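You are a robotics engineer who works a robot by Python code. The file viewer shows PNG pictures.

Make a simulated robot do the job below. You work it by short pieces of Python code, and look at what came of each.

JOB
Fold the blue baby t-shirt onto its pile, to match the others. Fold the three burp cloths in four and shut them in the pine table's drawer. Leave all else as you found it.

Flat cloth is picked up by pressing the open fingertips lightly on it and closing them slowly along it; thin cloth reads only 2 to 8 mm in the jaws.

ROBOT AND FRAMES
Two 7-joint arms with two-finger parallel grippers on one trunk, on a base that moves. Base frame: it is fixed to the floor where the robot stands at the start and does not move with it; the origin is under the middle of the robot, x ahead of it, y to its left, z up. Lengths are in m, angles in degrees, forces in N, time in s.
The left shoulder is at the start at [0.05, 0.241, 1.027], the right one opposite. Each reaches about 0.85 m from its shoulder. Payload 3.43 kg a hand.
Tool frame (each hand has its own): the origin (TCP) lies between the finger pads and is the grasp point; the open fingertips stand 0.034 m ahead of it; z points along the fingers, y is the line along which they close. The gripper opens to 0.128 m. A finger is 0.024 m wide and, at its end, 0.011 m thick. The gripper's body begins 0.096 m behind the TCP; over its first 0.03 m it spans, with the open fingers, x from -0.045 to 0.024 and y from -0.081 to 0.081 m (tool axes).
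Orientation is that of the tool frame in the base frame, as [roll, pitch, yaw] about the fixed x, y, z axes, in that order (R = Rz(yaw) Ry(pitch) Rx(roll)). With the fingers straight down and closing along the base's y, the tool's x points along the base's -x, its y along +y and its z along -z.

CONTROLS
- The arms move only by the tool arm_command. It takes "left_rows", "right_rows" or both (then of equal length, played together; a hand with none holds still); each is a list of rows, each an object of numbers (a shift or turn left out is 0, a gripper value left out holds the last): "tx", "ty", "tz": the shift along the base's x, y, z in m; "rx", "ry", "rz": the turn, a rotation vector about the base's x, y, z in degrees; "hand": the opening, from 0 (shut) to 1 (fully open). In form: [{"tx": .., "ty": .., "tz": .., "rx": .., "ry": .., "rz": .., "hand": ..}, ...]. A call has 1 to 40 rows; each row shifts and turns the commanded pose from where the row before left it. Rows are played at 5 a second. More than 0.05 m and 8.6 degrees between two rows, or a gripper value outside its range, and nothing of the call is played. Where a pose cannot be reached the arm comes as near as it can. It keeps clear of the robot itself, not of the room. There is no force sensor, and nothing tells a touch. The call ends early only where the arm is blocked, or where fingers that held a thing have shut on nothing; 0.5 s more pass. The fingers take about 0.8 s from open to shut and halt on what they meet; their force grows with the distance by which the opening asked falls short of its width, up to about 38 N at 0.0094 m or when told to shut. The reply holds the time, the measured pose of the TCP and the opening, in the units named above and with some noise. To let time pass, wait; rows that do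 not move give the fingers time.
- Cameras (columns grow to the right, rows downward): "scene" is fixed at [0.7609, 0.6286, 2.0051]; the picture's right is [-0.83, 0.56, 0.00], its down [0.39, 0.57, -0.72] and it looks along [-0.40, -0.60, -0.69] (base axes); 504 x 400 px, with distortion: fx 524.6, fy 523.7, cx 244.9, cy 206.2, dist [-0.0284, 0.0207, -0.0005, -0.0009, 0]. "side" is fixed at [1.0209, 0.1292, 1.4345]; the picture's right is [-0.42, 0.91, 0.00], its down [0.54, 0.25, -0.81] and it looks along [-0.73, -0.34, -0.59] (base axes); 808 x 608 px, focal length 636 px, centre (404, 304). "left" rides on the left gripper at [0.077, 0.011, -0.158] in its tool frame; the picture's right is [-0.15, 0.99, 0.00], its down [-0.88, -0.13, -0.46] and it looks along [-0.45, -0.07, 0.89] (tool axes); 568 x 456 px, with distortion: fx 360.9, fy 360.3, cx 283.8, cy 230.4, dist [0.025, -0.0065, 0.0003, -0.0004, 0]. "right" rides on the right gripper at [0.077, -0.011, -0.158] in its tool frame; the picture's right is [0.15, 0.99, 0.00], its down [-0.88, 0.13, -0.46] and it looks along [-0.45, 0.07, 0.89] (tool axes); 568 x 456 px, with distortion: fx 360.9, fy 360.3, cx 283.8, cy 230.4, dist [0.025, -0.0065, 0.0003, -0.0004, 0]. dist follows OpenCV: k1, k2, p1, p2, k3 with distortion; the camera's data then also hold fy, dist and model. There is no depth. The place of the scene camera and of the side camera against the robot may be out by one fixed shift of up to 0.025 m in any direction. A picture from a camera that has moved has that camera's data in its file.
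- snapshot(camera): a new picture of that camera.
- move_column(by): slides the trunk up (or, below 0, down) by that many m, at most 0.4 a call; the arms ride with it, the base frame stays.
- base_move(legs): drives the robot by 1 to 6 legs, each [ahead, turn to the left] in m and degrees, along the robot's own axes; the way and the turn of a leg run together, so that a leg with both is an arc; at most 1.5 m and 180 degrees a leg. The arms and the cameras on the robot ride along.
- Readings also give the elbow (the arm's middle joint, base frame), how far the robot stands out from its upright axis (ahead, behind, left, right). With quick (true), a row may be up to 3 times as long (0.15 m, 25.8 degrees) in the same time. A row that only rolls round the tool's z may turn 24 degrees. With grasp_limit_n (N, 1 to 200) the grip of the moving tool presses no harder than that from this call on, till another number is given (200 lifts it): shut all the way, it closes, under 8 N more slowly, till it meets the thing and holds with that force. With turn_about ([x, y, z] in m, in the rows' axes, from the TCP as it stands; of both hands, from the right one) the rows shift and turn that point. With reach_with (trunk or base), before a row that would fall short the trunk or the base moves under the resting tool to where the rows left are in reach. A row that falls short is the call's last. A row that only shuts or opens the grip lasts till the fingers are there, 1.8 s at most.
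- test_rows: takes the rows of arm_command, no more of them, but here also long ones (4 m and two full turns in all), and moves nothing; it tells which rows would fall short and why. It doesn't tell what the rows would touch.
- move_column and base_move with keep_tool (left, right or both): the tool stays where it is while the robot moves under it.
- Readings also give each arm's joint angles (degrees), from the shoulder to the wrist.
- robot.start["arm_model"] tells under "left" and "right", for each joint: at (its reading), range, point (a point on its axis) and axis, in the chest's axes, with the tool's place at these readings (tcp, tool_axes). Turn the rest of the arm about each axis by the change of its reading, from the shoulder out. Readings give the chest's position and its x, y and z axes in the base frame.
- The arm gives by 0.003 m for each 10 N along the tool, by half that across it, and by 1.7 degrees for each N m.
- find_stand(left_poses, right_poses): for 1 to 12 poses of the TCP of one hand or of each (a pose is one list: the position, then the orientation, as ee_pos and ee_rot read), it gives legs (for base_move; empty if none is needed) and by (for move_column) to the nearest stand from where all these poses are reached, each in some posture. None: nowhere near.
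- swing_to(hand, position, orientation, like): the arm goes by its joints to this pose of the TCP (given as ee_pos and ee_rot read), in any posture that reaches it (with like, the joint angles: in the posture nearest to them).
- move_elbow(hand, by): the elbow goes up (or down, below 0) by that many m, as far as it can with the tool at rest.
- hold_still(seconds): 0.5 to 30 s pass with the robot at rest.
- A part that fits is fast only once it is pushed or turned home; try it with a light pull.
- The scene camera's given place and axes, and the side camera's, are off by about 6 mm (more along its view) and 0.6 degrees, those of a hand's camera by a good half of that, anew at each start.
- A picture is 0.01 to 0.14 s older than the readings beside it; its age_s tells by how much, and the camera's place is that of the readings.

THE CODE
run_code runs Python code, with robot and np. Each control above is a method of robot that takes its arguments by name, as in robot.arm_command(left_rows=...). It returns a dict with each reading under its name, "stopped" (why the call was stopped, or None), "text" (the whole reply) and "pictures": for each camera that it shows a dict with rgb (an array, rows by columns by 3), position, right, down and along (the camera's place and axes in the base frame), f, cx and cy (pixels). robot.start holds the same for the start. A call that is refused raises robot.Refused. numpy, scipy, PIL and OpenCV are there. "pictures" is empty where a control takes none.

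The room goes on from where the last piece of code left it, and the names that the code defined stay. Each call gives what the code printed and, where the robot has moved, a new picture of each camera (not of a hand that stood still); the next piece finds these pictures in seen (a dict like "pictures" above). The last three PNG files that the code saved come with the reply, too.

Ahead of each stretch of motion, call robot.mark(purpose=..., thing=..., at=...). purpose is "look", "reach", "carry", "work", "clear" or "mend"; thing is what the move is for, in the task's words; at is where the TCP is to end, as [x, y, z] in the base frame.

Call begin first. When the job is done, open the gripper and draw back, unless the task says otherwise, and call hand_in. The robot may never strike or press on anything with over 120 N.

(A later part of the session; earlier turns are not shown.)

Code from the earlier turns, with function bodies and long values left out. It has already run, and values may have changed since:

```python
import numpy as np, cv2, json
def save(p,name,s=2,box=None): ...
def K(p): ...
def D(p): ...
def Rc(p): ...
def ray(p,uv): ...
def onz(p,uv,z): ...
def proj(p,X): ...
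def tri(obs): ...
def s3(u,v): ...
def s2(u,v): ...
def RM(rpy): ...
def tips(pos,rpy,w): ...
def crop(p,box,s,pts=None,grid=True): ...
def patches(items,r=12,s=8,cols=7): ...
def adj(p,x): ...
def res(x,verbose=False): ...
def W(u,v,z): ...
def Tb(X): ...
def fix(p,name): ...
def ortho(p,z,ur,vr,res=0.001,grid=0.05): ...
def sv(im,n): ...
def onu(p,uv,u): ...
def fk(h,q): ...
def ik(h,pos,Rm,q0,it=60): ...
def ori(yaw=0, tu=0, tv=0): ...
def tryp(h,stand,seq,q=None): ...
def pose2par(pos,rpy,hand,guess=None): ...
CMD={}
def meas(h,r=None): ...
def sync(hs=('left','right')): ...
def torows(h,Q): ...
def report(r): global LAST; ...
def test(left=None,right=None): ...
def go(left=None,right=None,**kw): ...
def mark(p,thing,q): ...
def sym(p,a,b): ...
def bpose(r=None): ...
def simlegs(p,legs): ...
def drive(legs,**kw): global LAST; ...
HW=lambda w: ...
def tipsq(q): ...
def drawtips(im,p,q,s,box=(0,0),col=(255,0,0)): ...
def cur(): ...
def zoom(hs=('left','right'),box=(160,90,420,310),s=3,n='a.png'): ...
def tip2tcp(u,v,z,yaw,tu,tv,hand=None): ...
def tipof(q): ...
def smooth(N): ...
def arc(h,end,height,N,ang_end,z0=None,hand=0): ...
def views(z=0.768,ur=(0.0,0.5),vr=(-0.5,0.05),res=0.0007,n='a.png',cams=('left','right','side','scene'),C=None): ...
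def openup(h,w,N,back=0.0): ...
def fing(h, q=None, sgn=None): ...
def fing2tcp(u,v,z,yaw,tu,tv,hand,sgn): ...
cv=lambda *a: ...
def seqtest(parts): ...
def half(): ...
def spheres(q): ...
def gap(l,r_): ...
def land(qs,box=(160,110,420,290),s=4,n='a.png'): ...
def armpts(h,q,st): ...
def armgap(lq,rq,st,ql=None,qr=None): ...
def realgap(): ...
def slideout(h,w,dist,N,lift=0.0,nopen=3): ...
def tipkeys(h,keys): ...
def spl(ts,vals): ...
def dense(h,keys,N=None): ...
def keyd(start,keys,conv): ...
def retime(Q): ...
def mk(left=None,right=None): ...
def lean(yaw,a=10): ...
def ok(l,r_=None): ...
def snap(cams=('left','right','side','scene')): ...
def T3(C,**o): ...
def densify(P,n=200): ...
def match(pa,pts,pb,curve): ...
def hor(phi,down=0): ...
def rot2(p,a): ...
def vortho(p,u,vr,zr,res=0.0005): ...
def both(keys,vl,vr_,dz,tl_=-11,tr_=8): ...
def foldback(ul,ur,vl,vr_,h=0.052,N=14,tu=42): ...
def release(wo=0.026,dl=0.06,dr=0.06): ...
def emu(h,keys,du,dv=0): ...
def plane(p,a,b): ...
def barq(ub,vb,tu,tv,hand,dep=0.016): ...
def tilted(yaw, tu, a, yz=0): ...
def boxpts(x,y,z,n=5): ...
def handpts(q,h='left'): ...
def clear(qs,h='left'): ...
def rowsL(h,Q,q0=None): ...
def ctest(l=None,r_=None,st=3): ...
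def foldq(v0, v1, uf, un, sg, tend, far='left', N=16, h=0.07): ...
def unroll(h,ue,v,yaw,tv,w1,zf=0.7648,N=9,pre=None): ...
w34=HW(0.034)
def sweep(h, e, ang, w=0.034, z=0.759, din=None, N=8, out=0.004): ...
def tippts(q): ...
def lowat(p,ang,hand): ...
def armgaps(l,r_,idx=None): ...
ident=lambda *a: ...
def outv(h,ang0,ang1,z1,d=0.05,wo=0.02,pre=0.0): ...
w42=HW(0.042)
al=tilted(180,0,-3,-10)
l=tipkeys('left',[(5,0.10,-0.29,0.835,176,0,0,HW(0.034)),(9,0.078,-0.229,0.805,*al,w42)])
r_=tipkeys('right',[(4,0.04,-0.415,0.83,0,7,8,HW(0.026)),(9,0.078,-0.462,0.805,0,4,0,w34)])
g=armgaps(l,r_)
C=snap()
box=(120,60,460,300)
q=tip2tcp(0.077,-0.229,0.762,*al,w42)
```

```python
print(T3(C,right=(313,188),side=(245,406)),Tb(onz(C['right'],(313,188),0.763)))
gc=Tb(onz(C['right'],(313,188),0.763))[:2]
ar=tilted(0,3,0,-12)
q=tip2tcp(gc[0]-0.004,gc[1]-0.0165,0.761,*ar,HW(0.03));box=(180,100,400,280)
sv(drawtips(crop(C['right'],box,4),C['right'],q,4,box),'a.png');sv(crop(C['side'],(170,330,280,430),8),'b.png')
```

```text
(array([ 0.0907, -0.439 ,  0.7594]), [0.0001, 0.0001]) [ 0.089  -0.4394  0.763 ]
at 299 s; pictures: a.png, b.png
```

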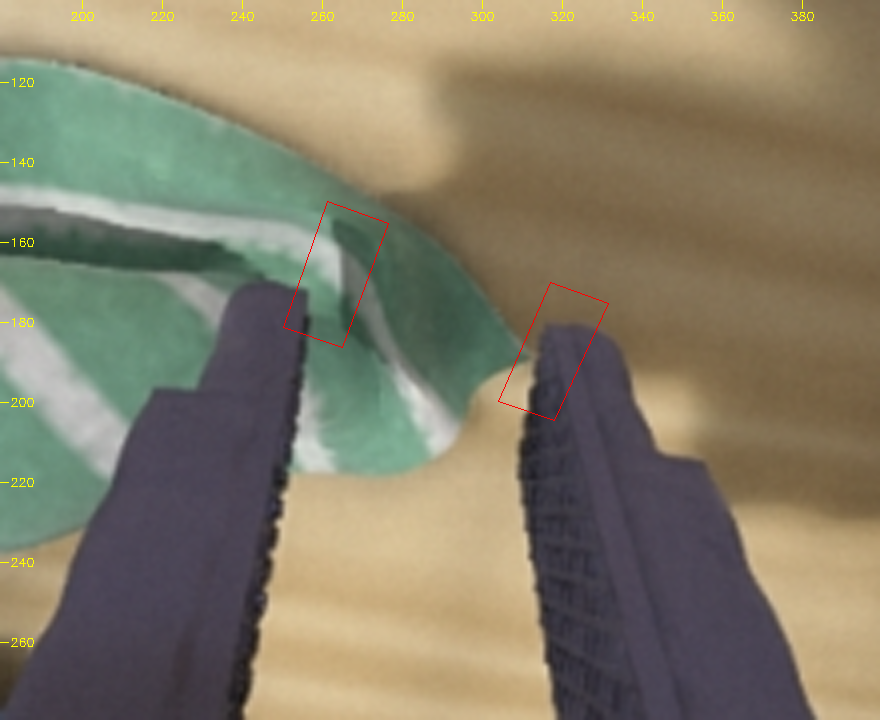

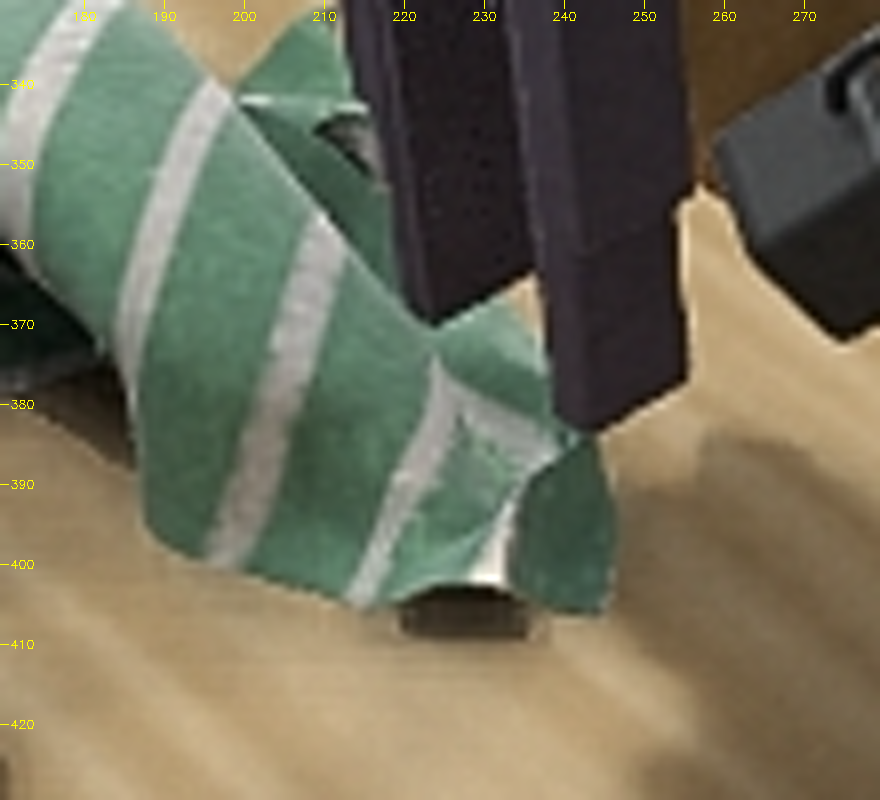

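```python
ar=tilted(0,3,0,10);cg=(0.089,-0.4585)
r_=tipkeys('right',[(3,*cg,0.778,*ar,HW(0.032)),(5,*cg,0.7595,*ar,HW(0.032))])
r_=np.vstack([r_,r_[-1],[np.r_[r_[-1][:6],HW(0.032)*(1-k/8)] for k in range(1,9)]])
l=sweep('left',(0.083,-0.2145),al,w=0.042,z=0.7605,din=(-0.18,-0.98),N=9,out=0.004)
g=armgaps(l,r_);print(g)
if g.min()>0.005 and ok(l,r_):
    mark('reach','yellow burp cloth',l[-1]);go(l,r_)
C=snap();box=(160,80,440,300);sv(np.hstack([crop(C['left'],box,2.5),crop(C['right'],box,2.5)]),'a.png')
```

```text
[0.067 0.066 0.062 0.056 0.05  0.048]
every row is in reach
t 302.4 stopped None
left uvz [ 0.0768 -0.2477  0.7965] ang [169.8  -0.2  -3. ] w 0.0077 d [-0.   0.4  2. ] q [104.9, 30.6, -110.0, 96.2, -77.0, 73.9, 61.3]
right uvz [ 0.0869 -0.4581  0.7959] ang [10.2  3.3  0.3] w 0.0024 d [-0.4  0.7  2.4] q [98.4, 21.6, -102.5, 83.5, -83.4, 79.4, -139.2]
base [-0.4113 -0.2885] -10.0 chest z 1.0323
at 302 s; pictures: scene, right, left, side, a.png
```

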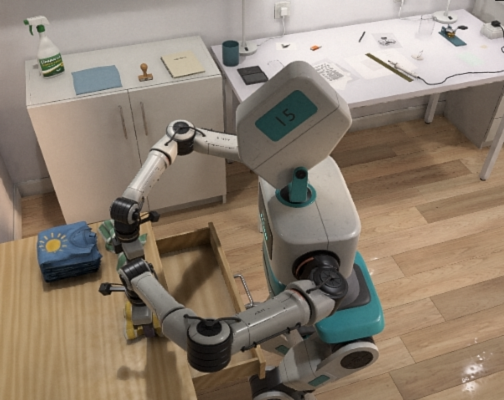

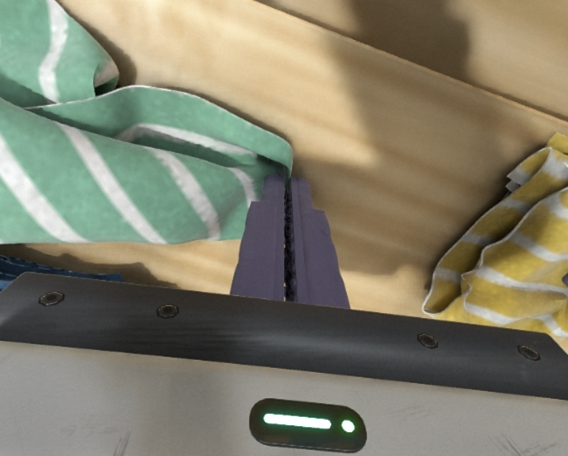

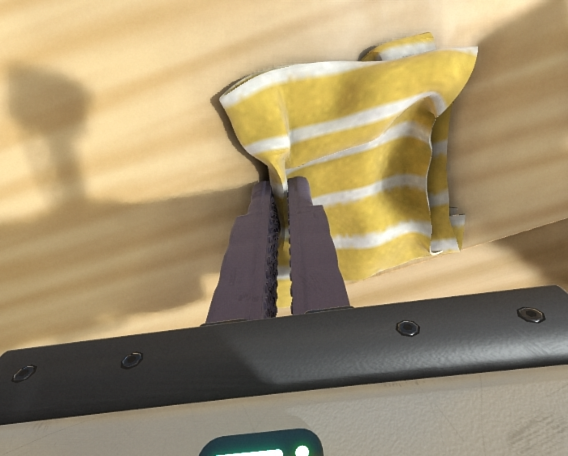

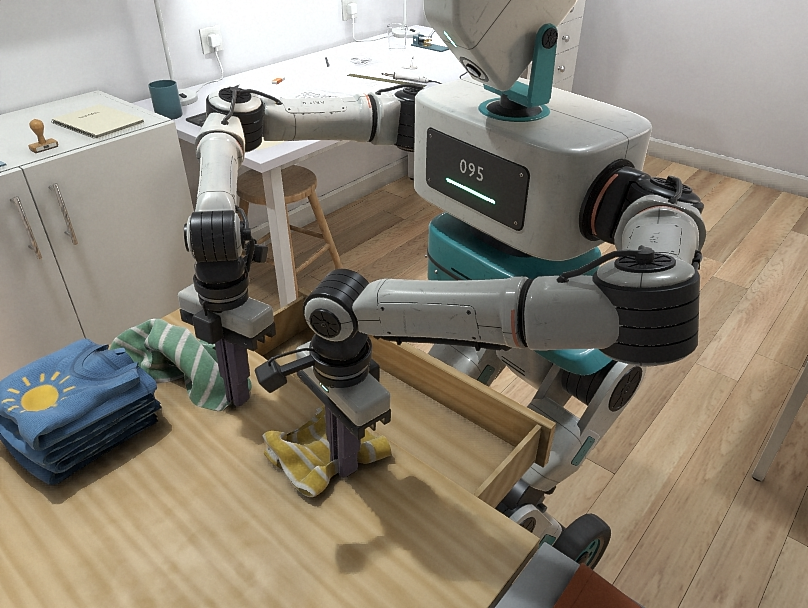

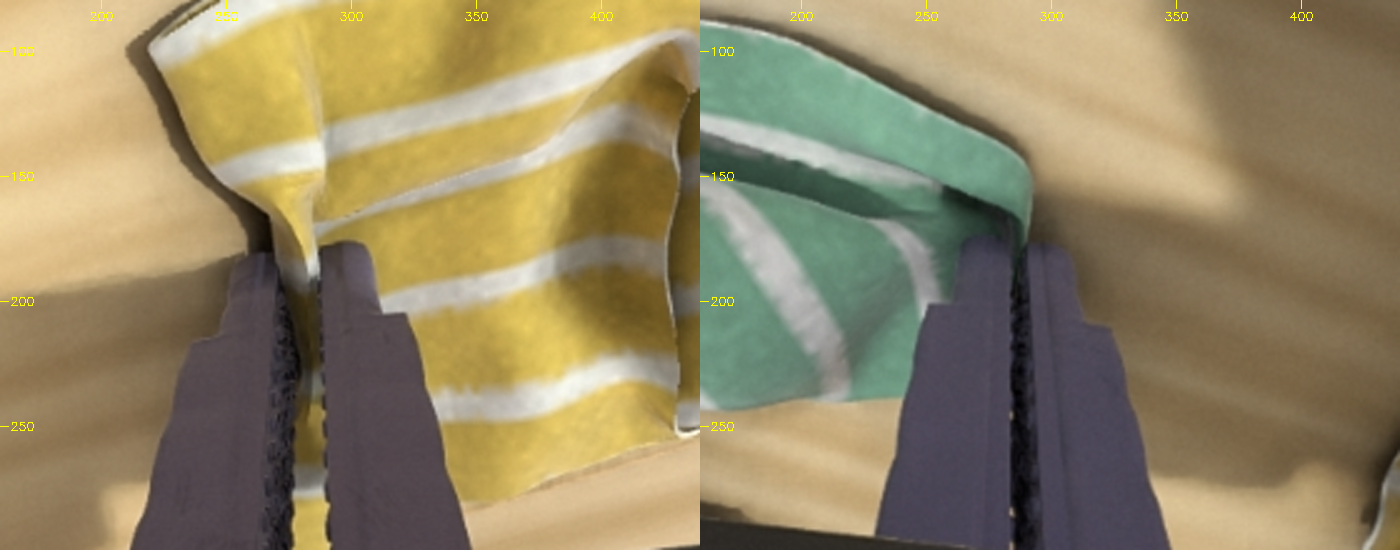

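```python
tl=tipof(CMD['left']);print(tl)
r_=tipkeys('right',[(4,0.087,-0.485,0.84,0,3,0,0),(9,0.075,-0.53,0.98,-25,3,0,0),(17,0.04,-0.54,1.165,-70,8,0,0)])
l=tipkeys('left',[(5,0.075,-0.252,0.79,*tilted(180,0,-12,-8),0),(10,0.068,-0.262,0.825,*tilted(180,0,-22,-5),0)])
g=armgaps(l,r_);print(g)
if g.min()>0.005 and ok(l,r_):
    mark('carry','yellow burp cloth',tip2tcp(-0.088,-0.185,0.68,180,0,-10));go(l,r_)
C=snap();sv(crop(C['side'],(240,360,440,540),5),'a.png');sv(crop(C['scene'],(100,280,200,370),8),'b.png')
```

```text
[ 0.0765 -0.2499  0.7605]
[0.068 0.115 0.182 0.235 0.268 0.295 0.295]
every row is in reach
t 306.4 stopped None
left uvz [ 0.0694 -0.2498  0.857 ] ang [174.9  -1.9 -21.7] w 0.0044 d [ 0.3 -0.4  0.5] q [105.2, 44.4, -101.9, 102.4, -68.6, 67.7, 58.7]
right uvz [ 0.0347 -0.539   1.1988] ang [-70.    8.   -0.3] w 0.0024 d [-0.6  1.   0.1] q [142.8, 17.2, -108.7, 50.6, -52.9, 113.3, -85.3]
base [-0.4113 -0.2885] -10.0 chest z 1.0328
at 306 s; pictures: scene, right, left, side, a.png, b.png
```

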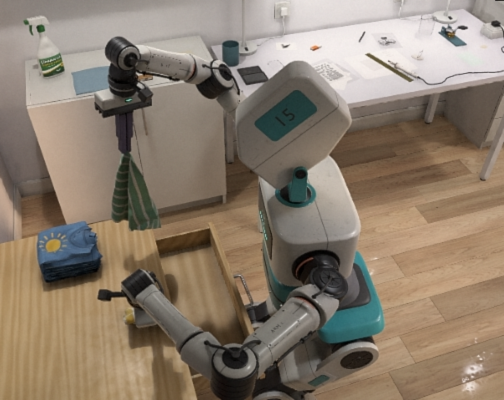

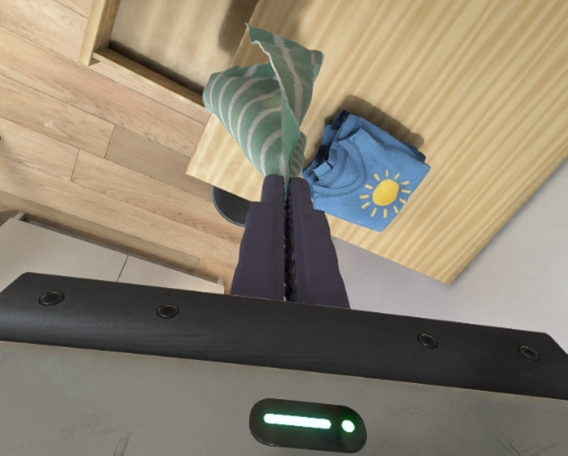

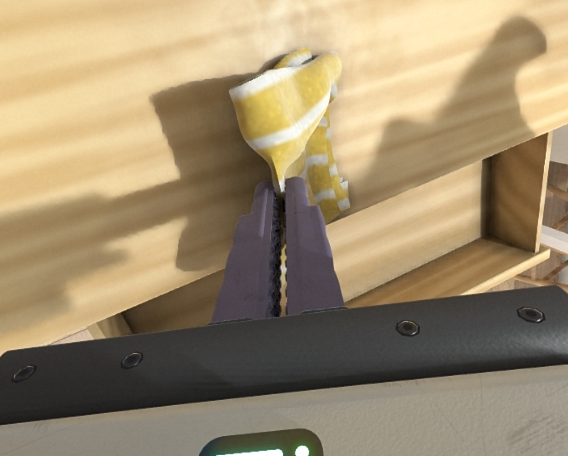

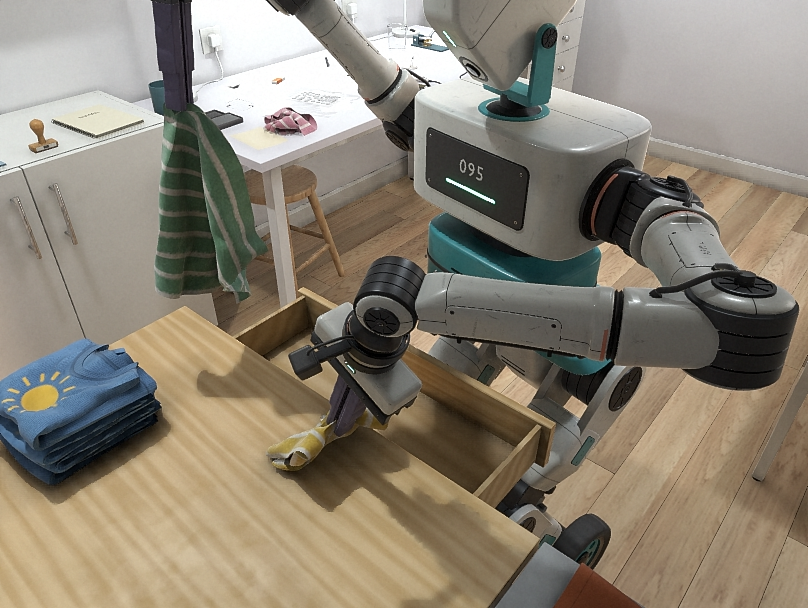

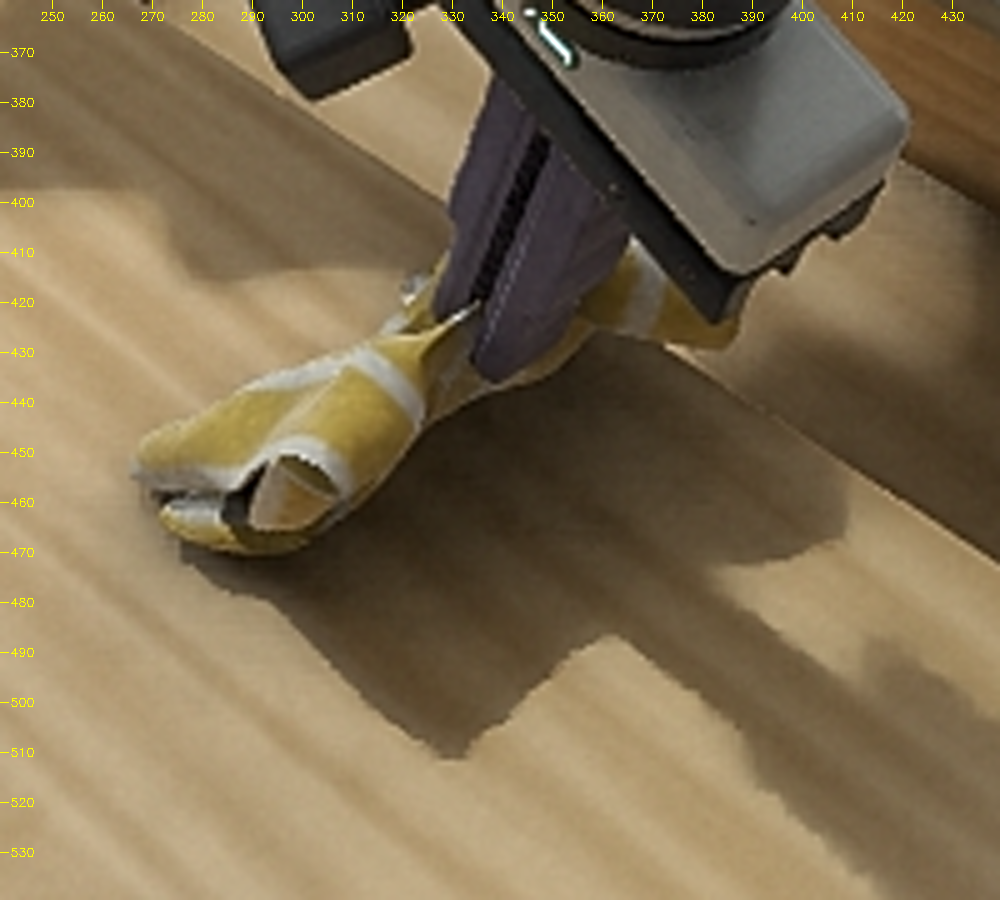

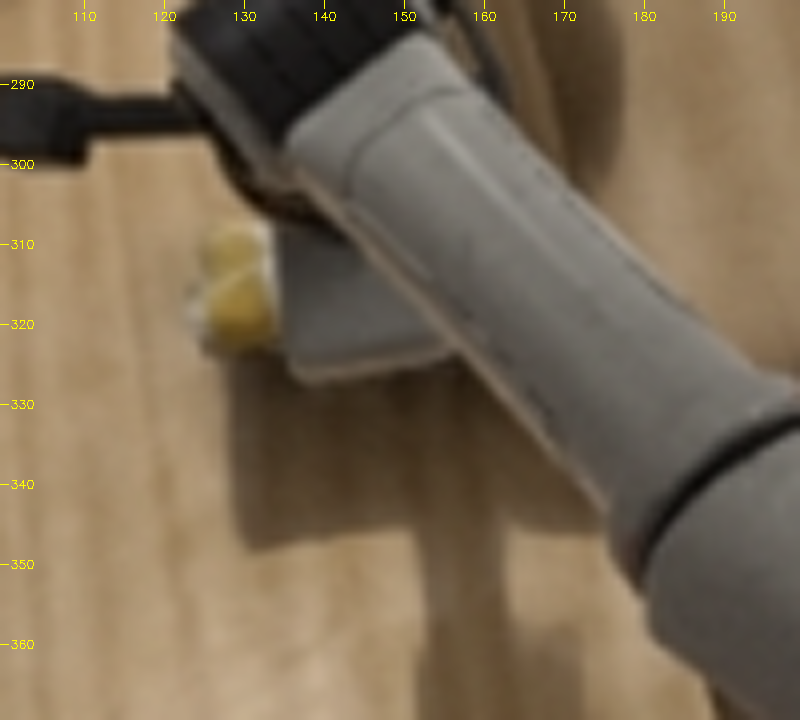

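```python
l=tipkeys('left',[(4,0.052,-0.272,0.868,*tilted(180,0,-24,-3),0),(9,-0.04,-0.278,0.875,*tilted(180,0,-27,0),0),(13,-0.086,-0.278,0.84,*tilted(180,0,-30,0),0),(17,-0.09,-0.272,0.785,*tilted(180,0,-32,0),0)])
print(clear(l),armgaps(l,None))
if ok(l): go(l)
C=snap();sv(crop(C['side'],(300,330,500,510),5),'a.png');sv(crop(C['scene'],(150,270,260,380),8),'b.png')
```

```text
{'table': (0.071, 0), 'front': (0.092, 16), 'wl': (0.127, 16), 'wr': (0.333, 16), 'floor': (0.117, 16), 'pile': (0.233, 2)} [0.282 0.271 0.276 0.298 0.327 0.357 0.357]
every row is in reach
t 314.0 stopped None
left uvz [-0.0902 -0.2546  0.8144] ang [179.9  -0.1 -31.8] w 0.0044 d [-0.2 -0.6  0.6] q [103.6, 59.0, -108.9, 140.7, -91.4, 48.2, 90.5]
right uvz [ 0.0346 -0.5391  1.1986] ang [-69.9   8.   -0.3] w 0.0024 d [-0.7  0.9 -0.1] q [142.8, 17.2, -108.7, 50.5, -52.9, 113.4, -85.4]
base [-0.4113 -0.2885] -10.0 chest z 1.0323
at 314 s; pictures: scene, left, side, a.png, b.png
```

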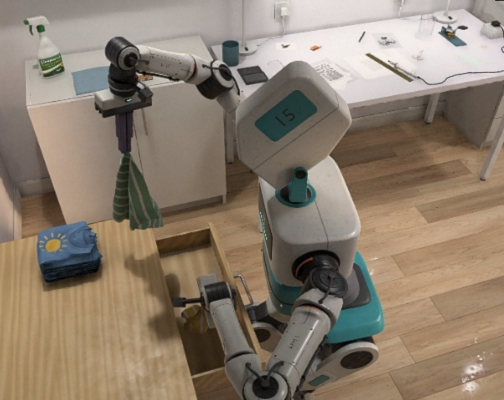

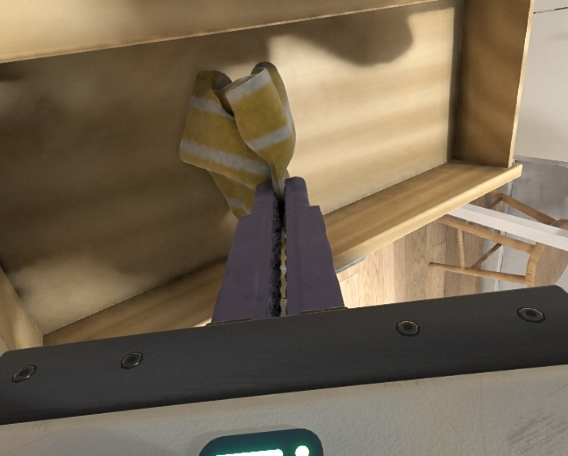

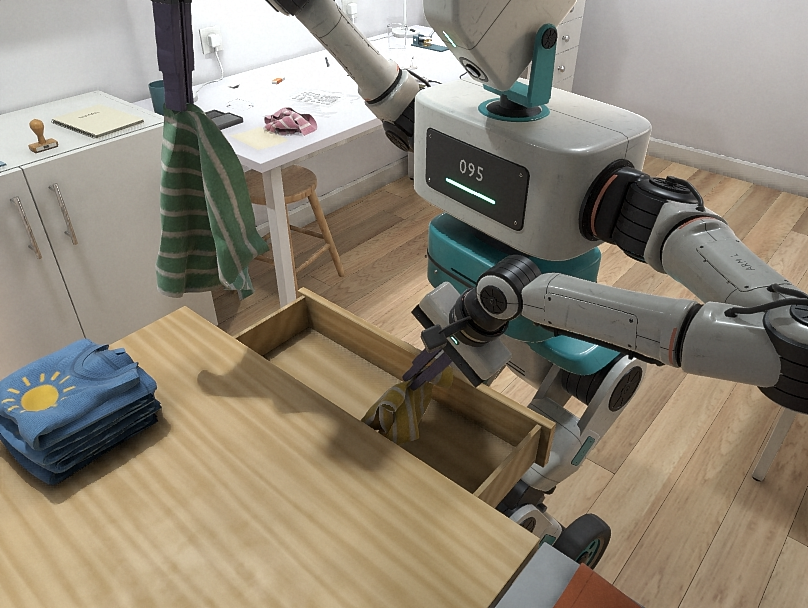

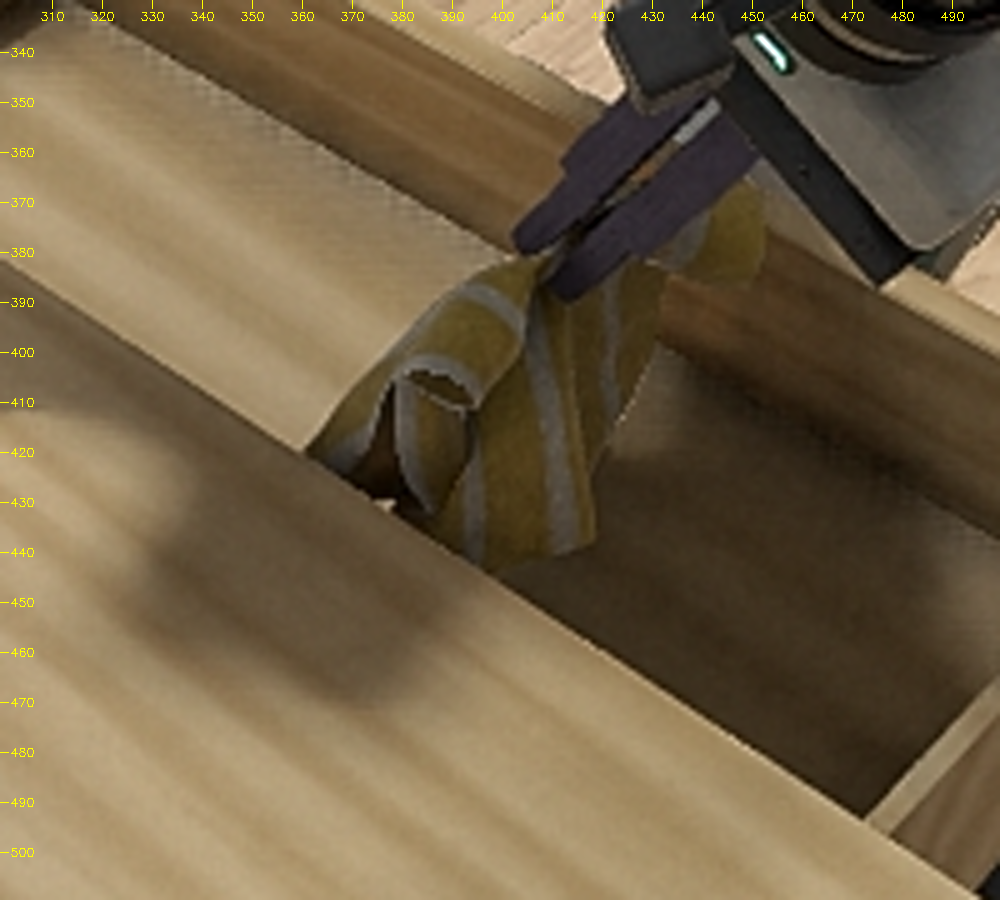

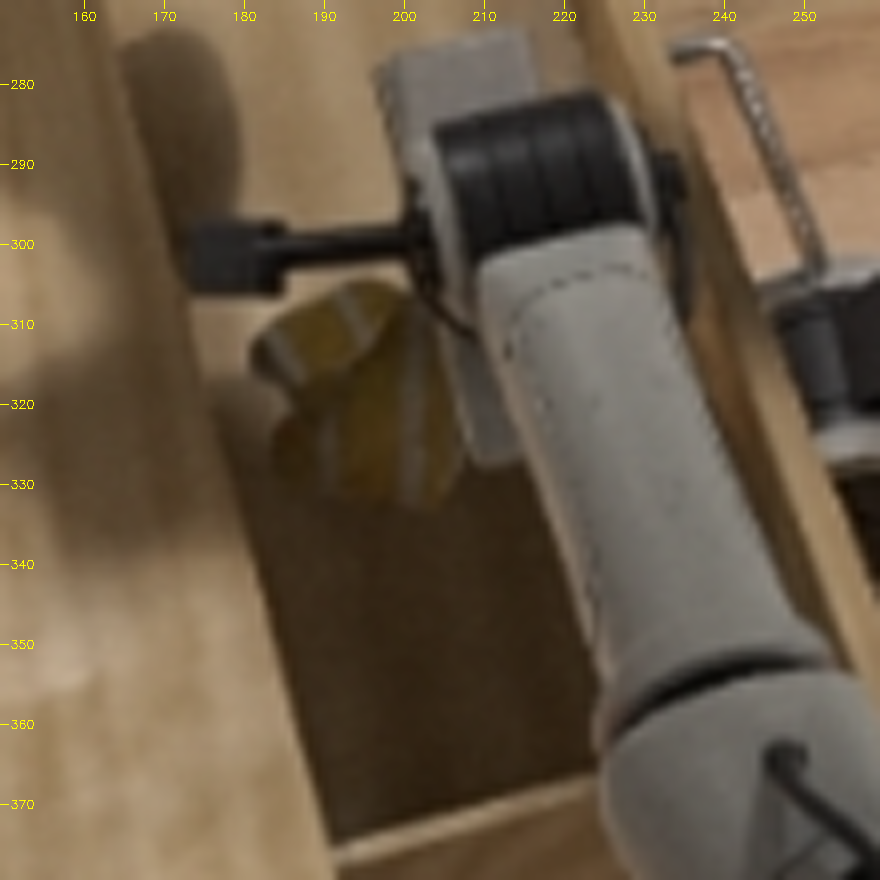

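```python
print(T3(C,side=(418,438),left=(180,158)),T3(C,left=(180,158),scene=(204,333)))
print(T3(C,left=(200,72),scene=(185,329)))
im=crop(C['left'],(150,40,330,240),5);sv(np.clip(im.astype(float)*1.5,0,255).astype(np.uint8),'a.png')
```

```text
(array([-0.0728, -0.2446,  0.6935]), [0.0003, 0.0003]) (array([-0.0705, -0.2425,  0.6991]), [0.0012, 0.0012])
(array([-0.0204, -0.2729,  0.6966]), [0.0003, 0.0003])
at 314 s; pictures: a.png
```

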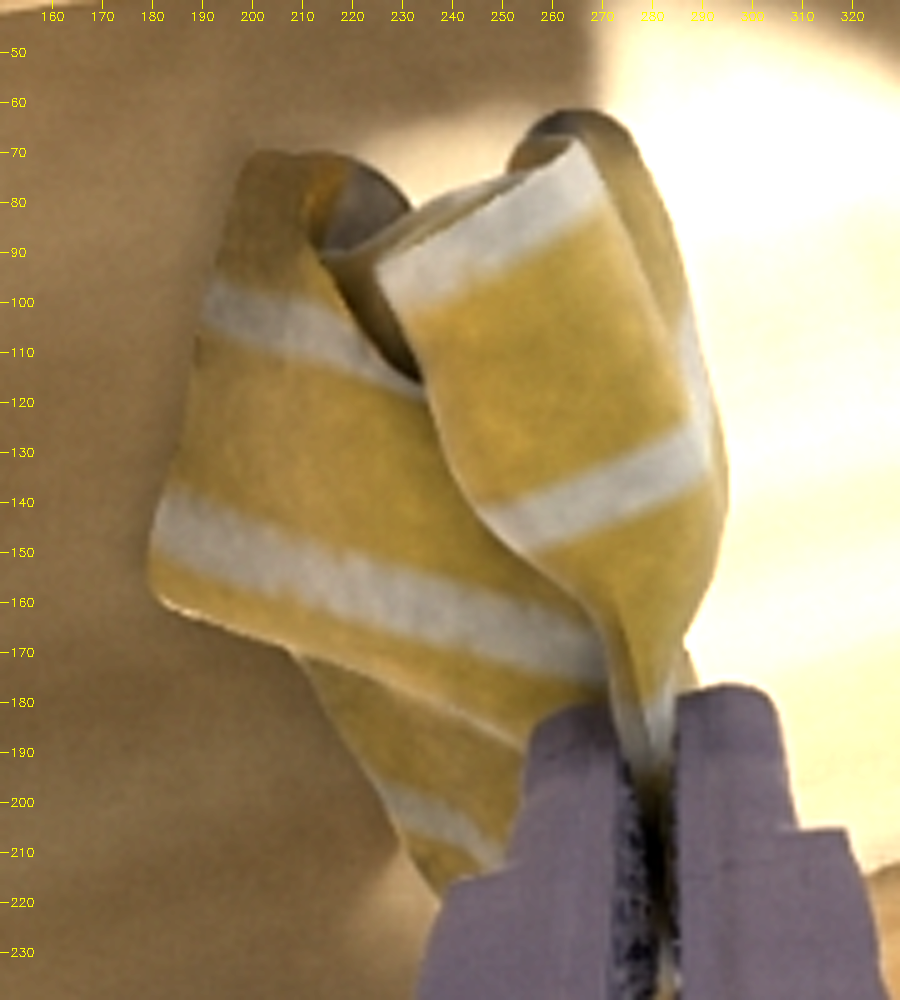

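```python
l=tipkeys('left',[(6,-0.092,-0.305,0.768,*tilted(180,0,-58,0),0)])
print(clear(l))
if ok(l): go(l)
C=snap();br=lambda im,k=1.5:np.clip(im.astype(float)*k,0,255).astype(np.uint8)
sv(br(crop(C['side'],(300,330,500,510),5)),'a.png');sv(br(crop(C['scene'],(150,270,260,380),8)),'b.png');sv(br(crop(C['left'],(80,20,330,260),4),1.3),'c.png')
```

```text
{'table': (0.068, 5), 'front': (0.057, 5), 'wl': (0.056, 5), 'wr': (0.301, 5), 'floor': (0.097, 5), 'pile': (0.303, 5)}
every row is in reach
t 315.9 stopped None
left uvz [-0.0918 -0.2764  0.7859] ang [180.1   0.1 -57.8] w 0.0044 d [ 0.2 -0.2 -0.1] q [86.2, 69.1, -116.3, 137.4, -88.5, 15.2, 61.5]
right uvz [ 0.0346 -0.539   1.1986] ang [-69.9   8.   -0.3] w 0.0024 d [-0.7  1.  -0.1] q [142.8, 17.2, -108.7, 50.5, -52.9, 113.4, -85.4]
base [-0.4113 -0.2885] -10.0 chest z 1.0322
at 316 s; pictures: scene, left, side, a.png, b.png, c.png
```

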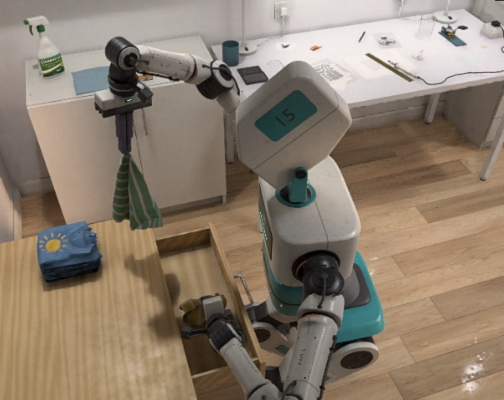

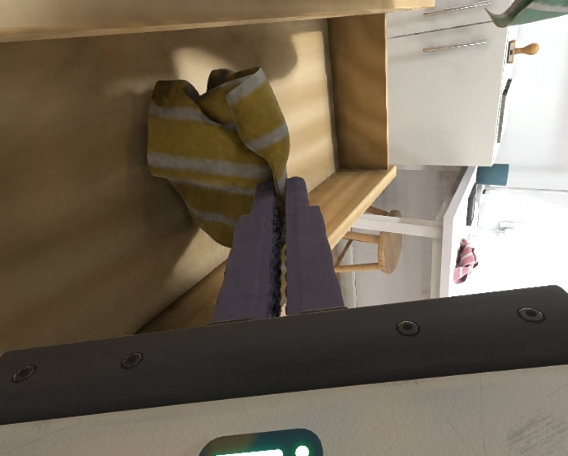

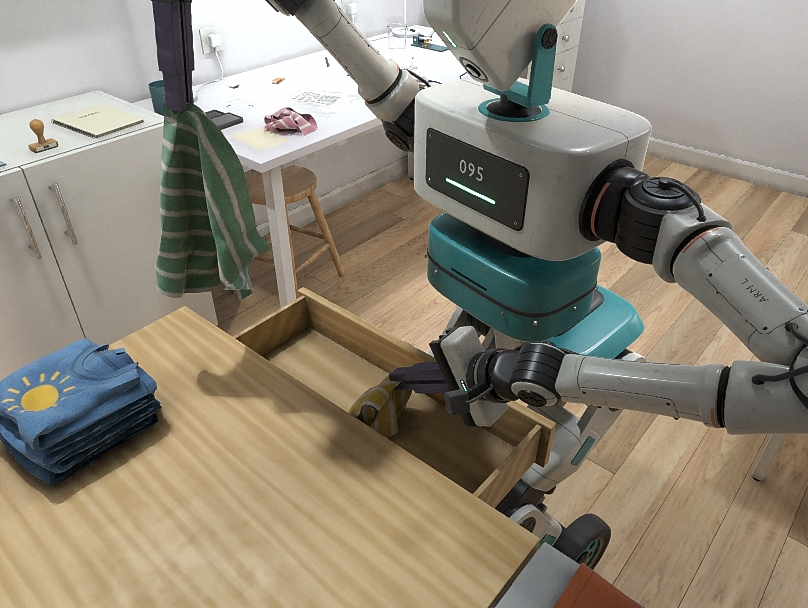

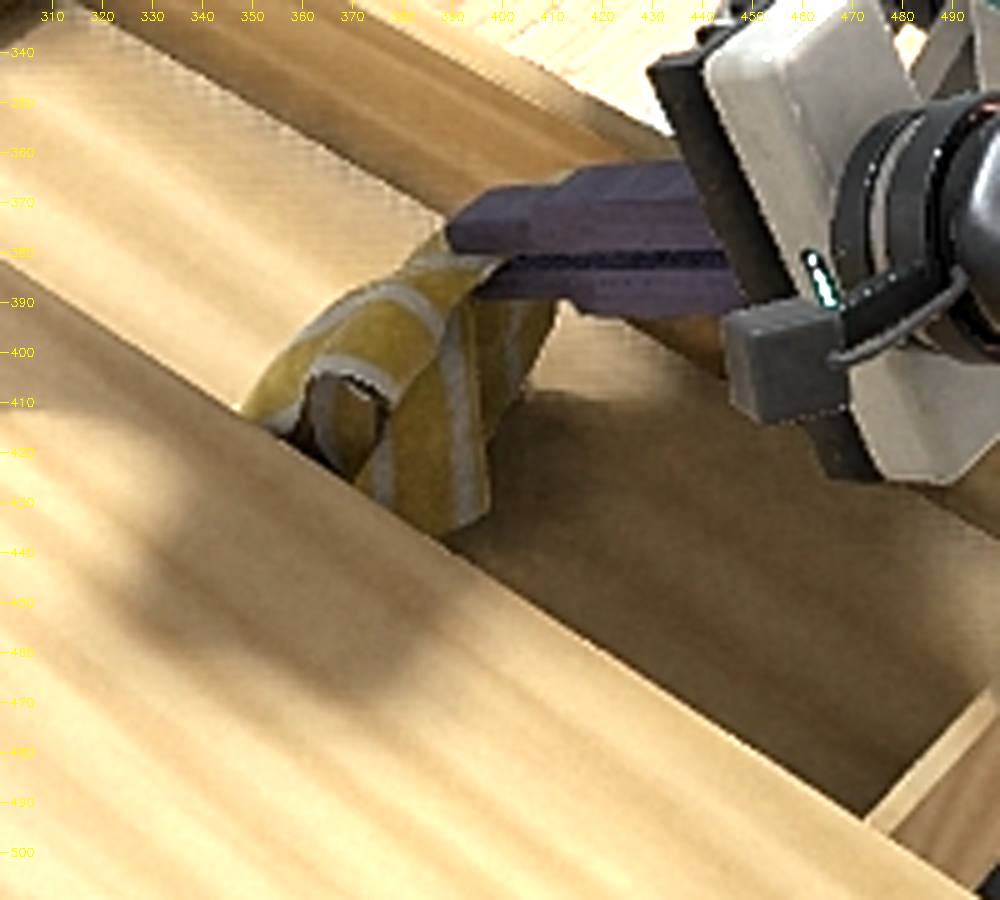

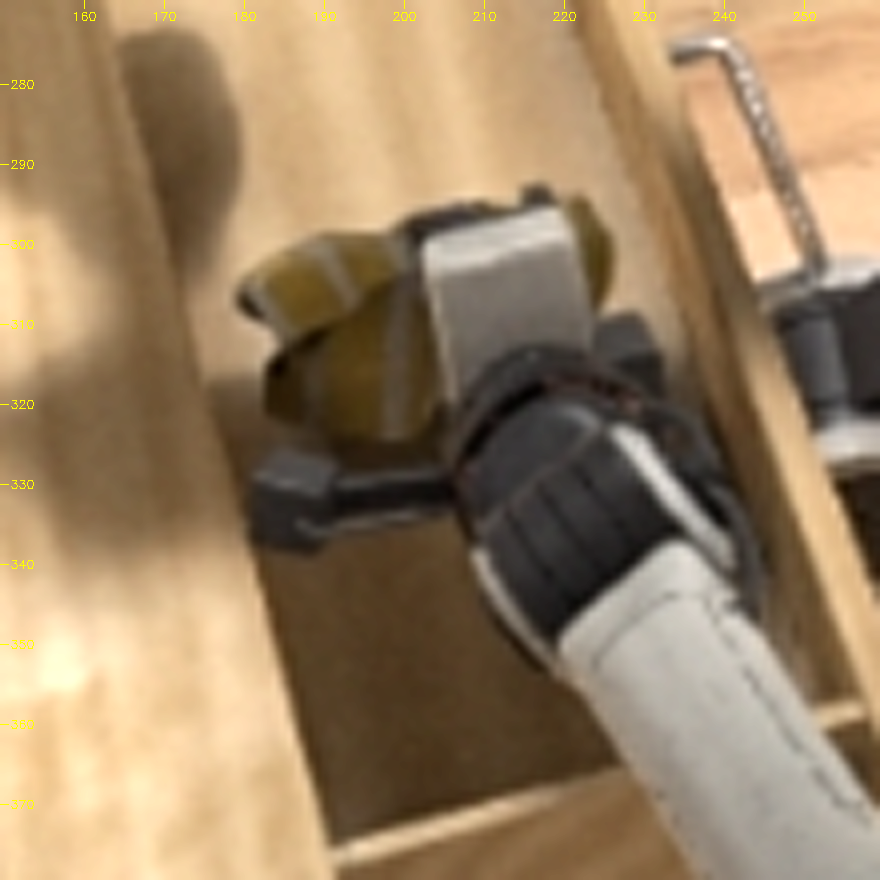

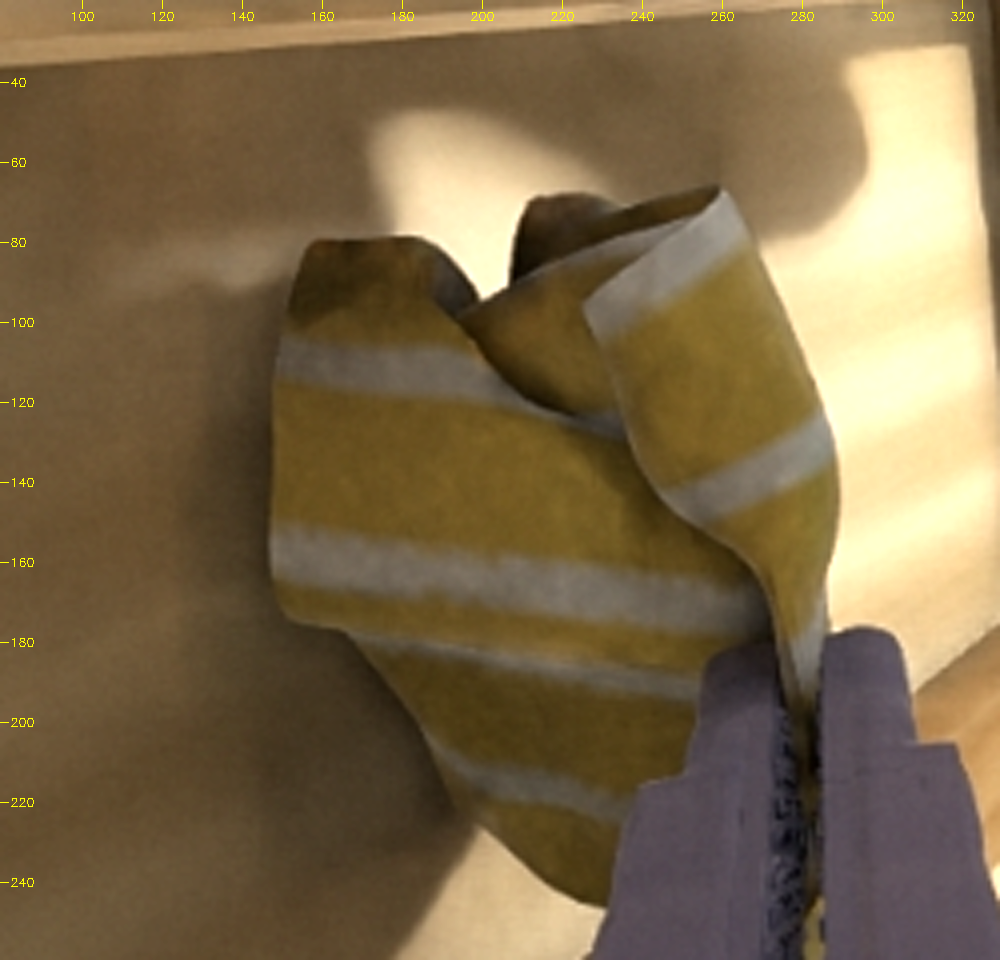

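```python
print(T3(C,side=(397,432),left=(149,172)))
print(T3(C,left=(157,81),scene=(184,321)))
l=tipkeys('left',[(3,-0.092,-0.288,0.759,*tilted(180,0,-57,0),0),(7,-0.092,-0.25,0.745,*tilted(180,0,-52,0),0),(11,-0.092,-0.215,0.722,*tilted(180,0,-42,0),0),(15,-0.092,-0.192,0.697,*tilted(180,0,-29,0),0),(18,-0.092,-0.184,0.68,*tilted(180,0,-20,0),0)])
print(clear(l));ok(l)
```

```text
(array([-0.0733, -0.2882,  0.6769]), [0.0009, 0.0009])
(array([-0.0224, -0.2977,  0.6999]), [0.0014, 0.0014])
{'table': (0.068, 4), 'front': (0.053, 4), 'wl': (0.024, 17), 'wr': (0.305, 0), 'floor': (0.014, 17), 'pile': (0.305, 0)}
every row is in reach
at 316 s; pictures: scene, side
```

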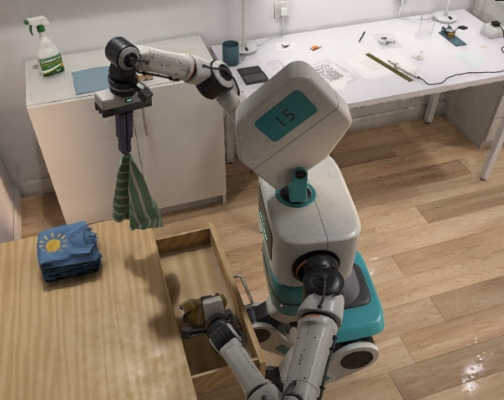

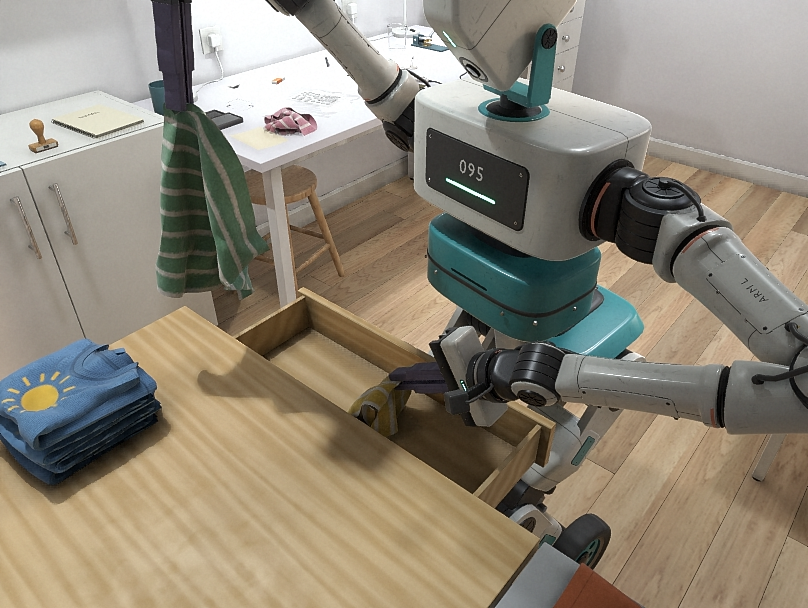

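```python
Lfull=l.copy();go(l[:11])
C=snap();sv(br(crop(C['side'],(330,350,530,530),5)),'a.png');sv(br(crop(C['left'],(100,20,400,280),3.5),1.3),'c.png')
```

```text
t 318.9 stopped None
left uvz [-0.0922 -0.1928  0.7477] ang [180.1  -0.1 -41.9] w 0.0044 d [-0.2 -0.5  0.4] q [87.5, 80.0, -115.0, 138.3, -89.1, 34.2, 57.4]
right uvz [ 0.0347 -0.539   1.1985] ang [-69.9   8.   -0.3] w 0.0024 d [-0.6  1.  -0.2] q [142.8, 17.2, -108.7, 50.5, -52.9, 113.4, -85.4]
base [-0.4113 -0.2885] -10.0 chest z 1.0322
at 319 s; pictures: scene, left, side, a.png, c.png
```

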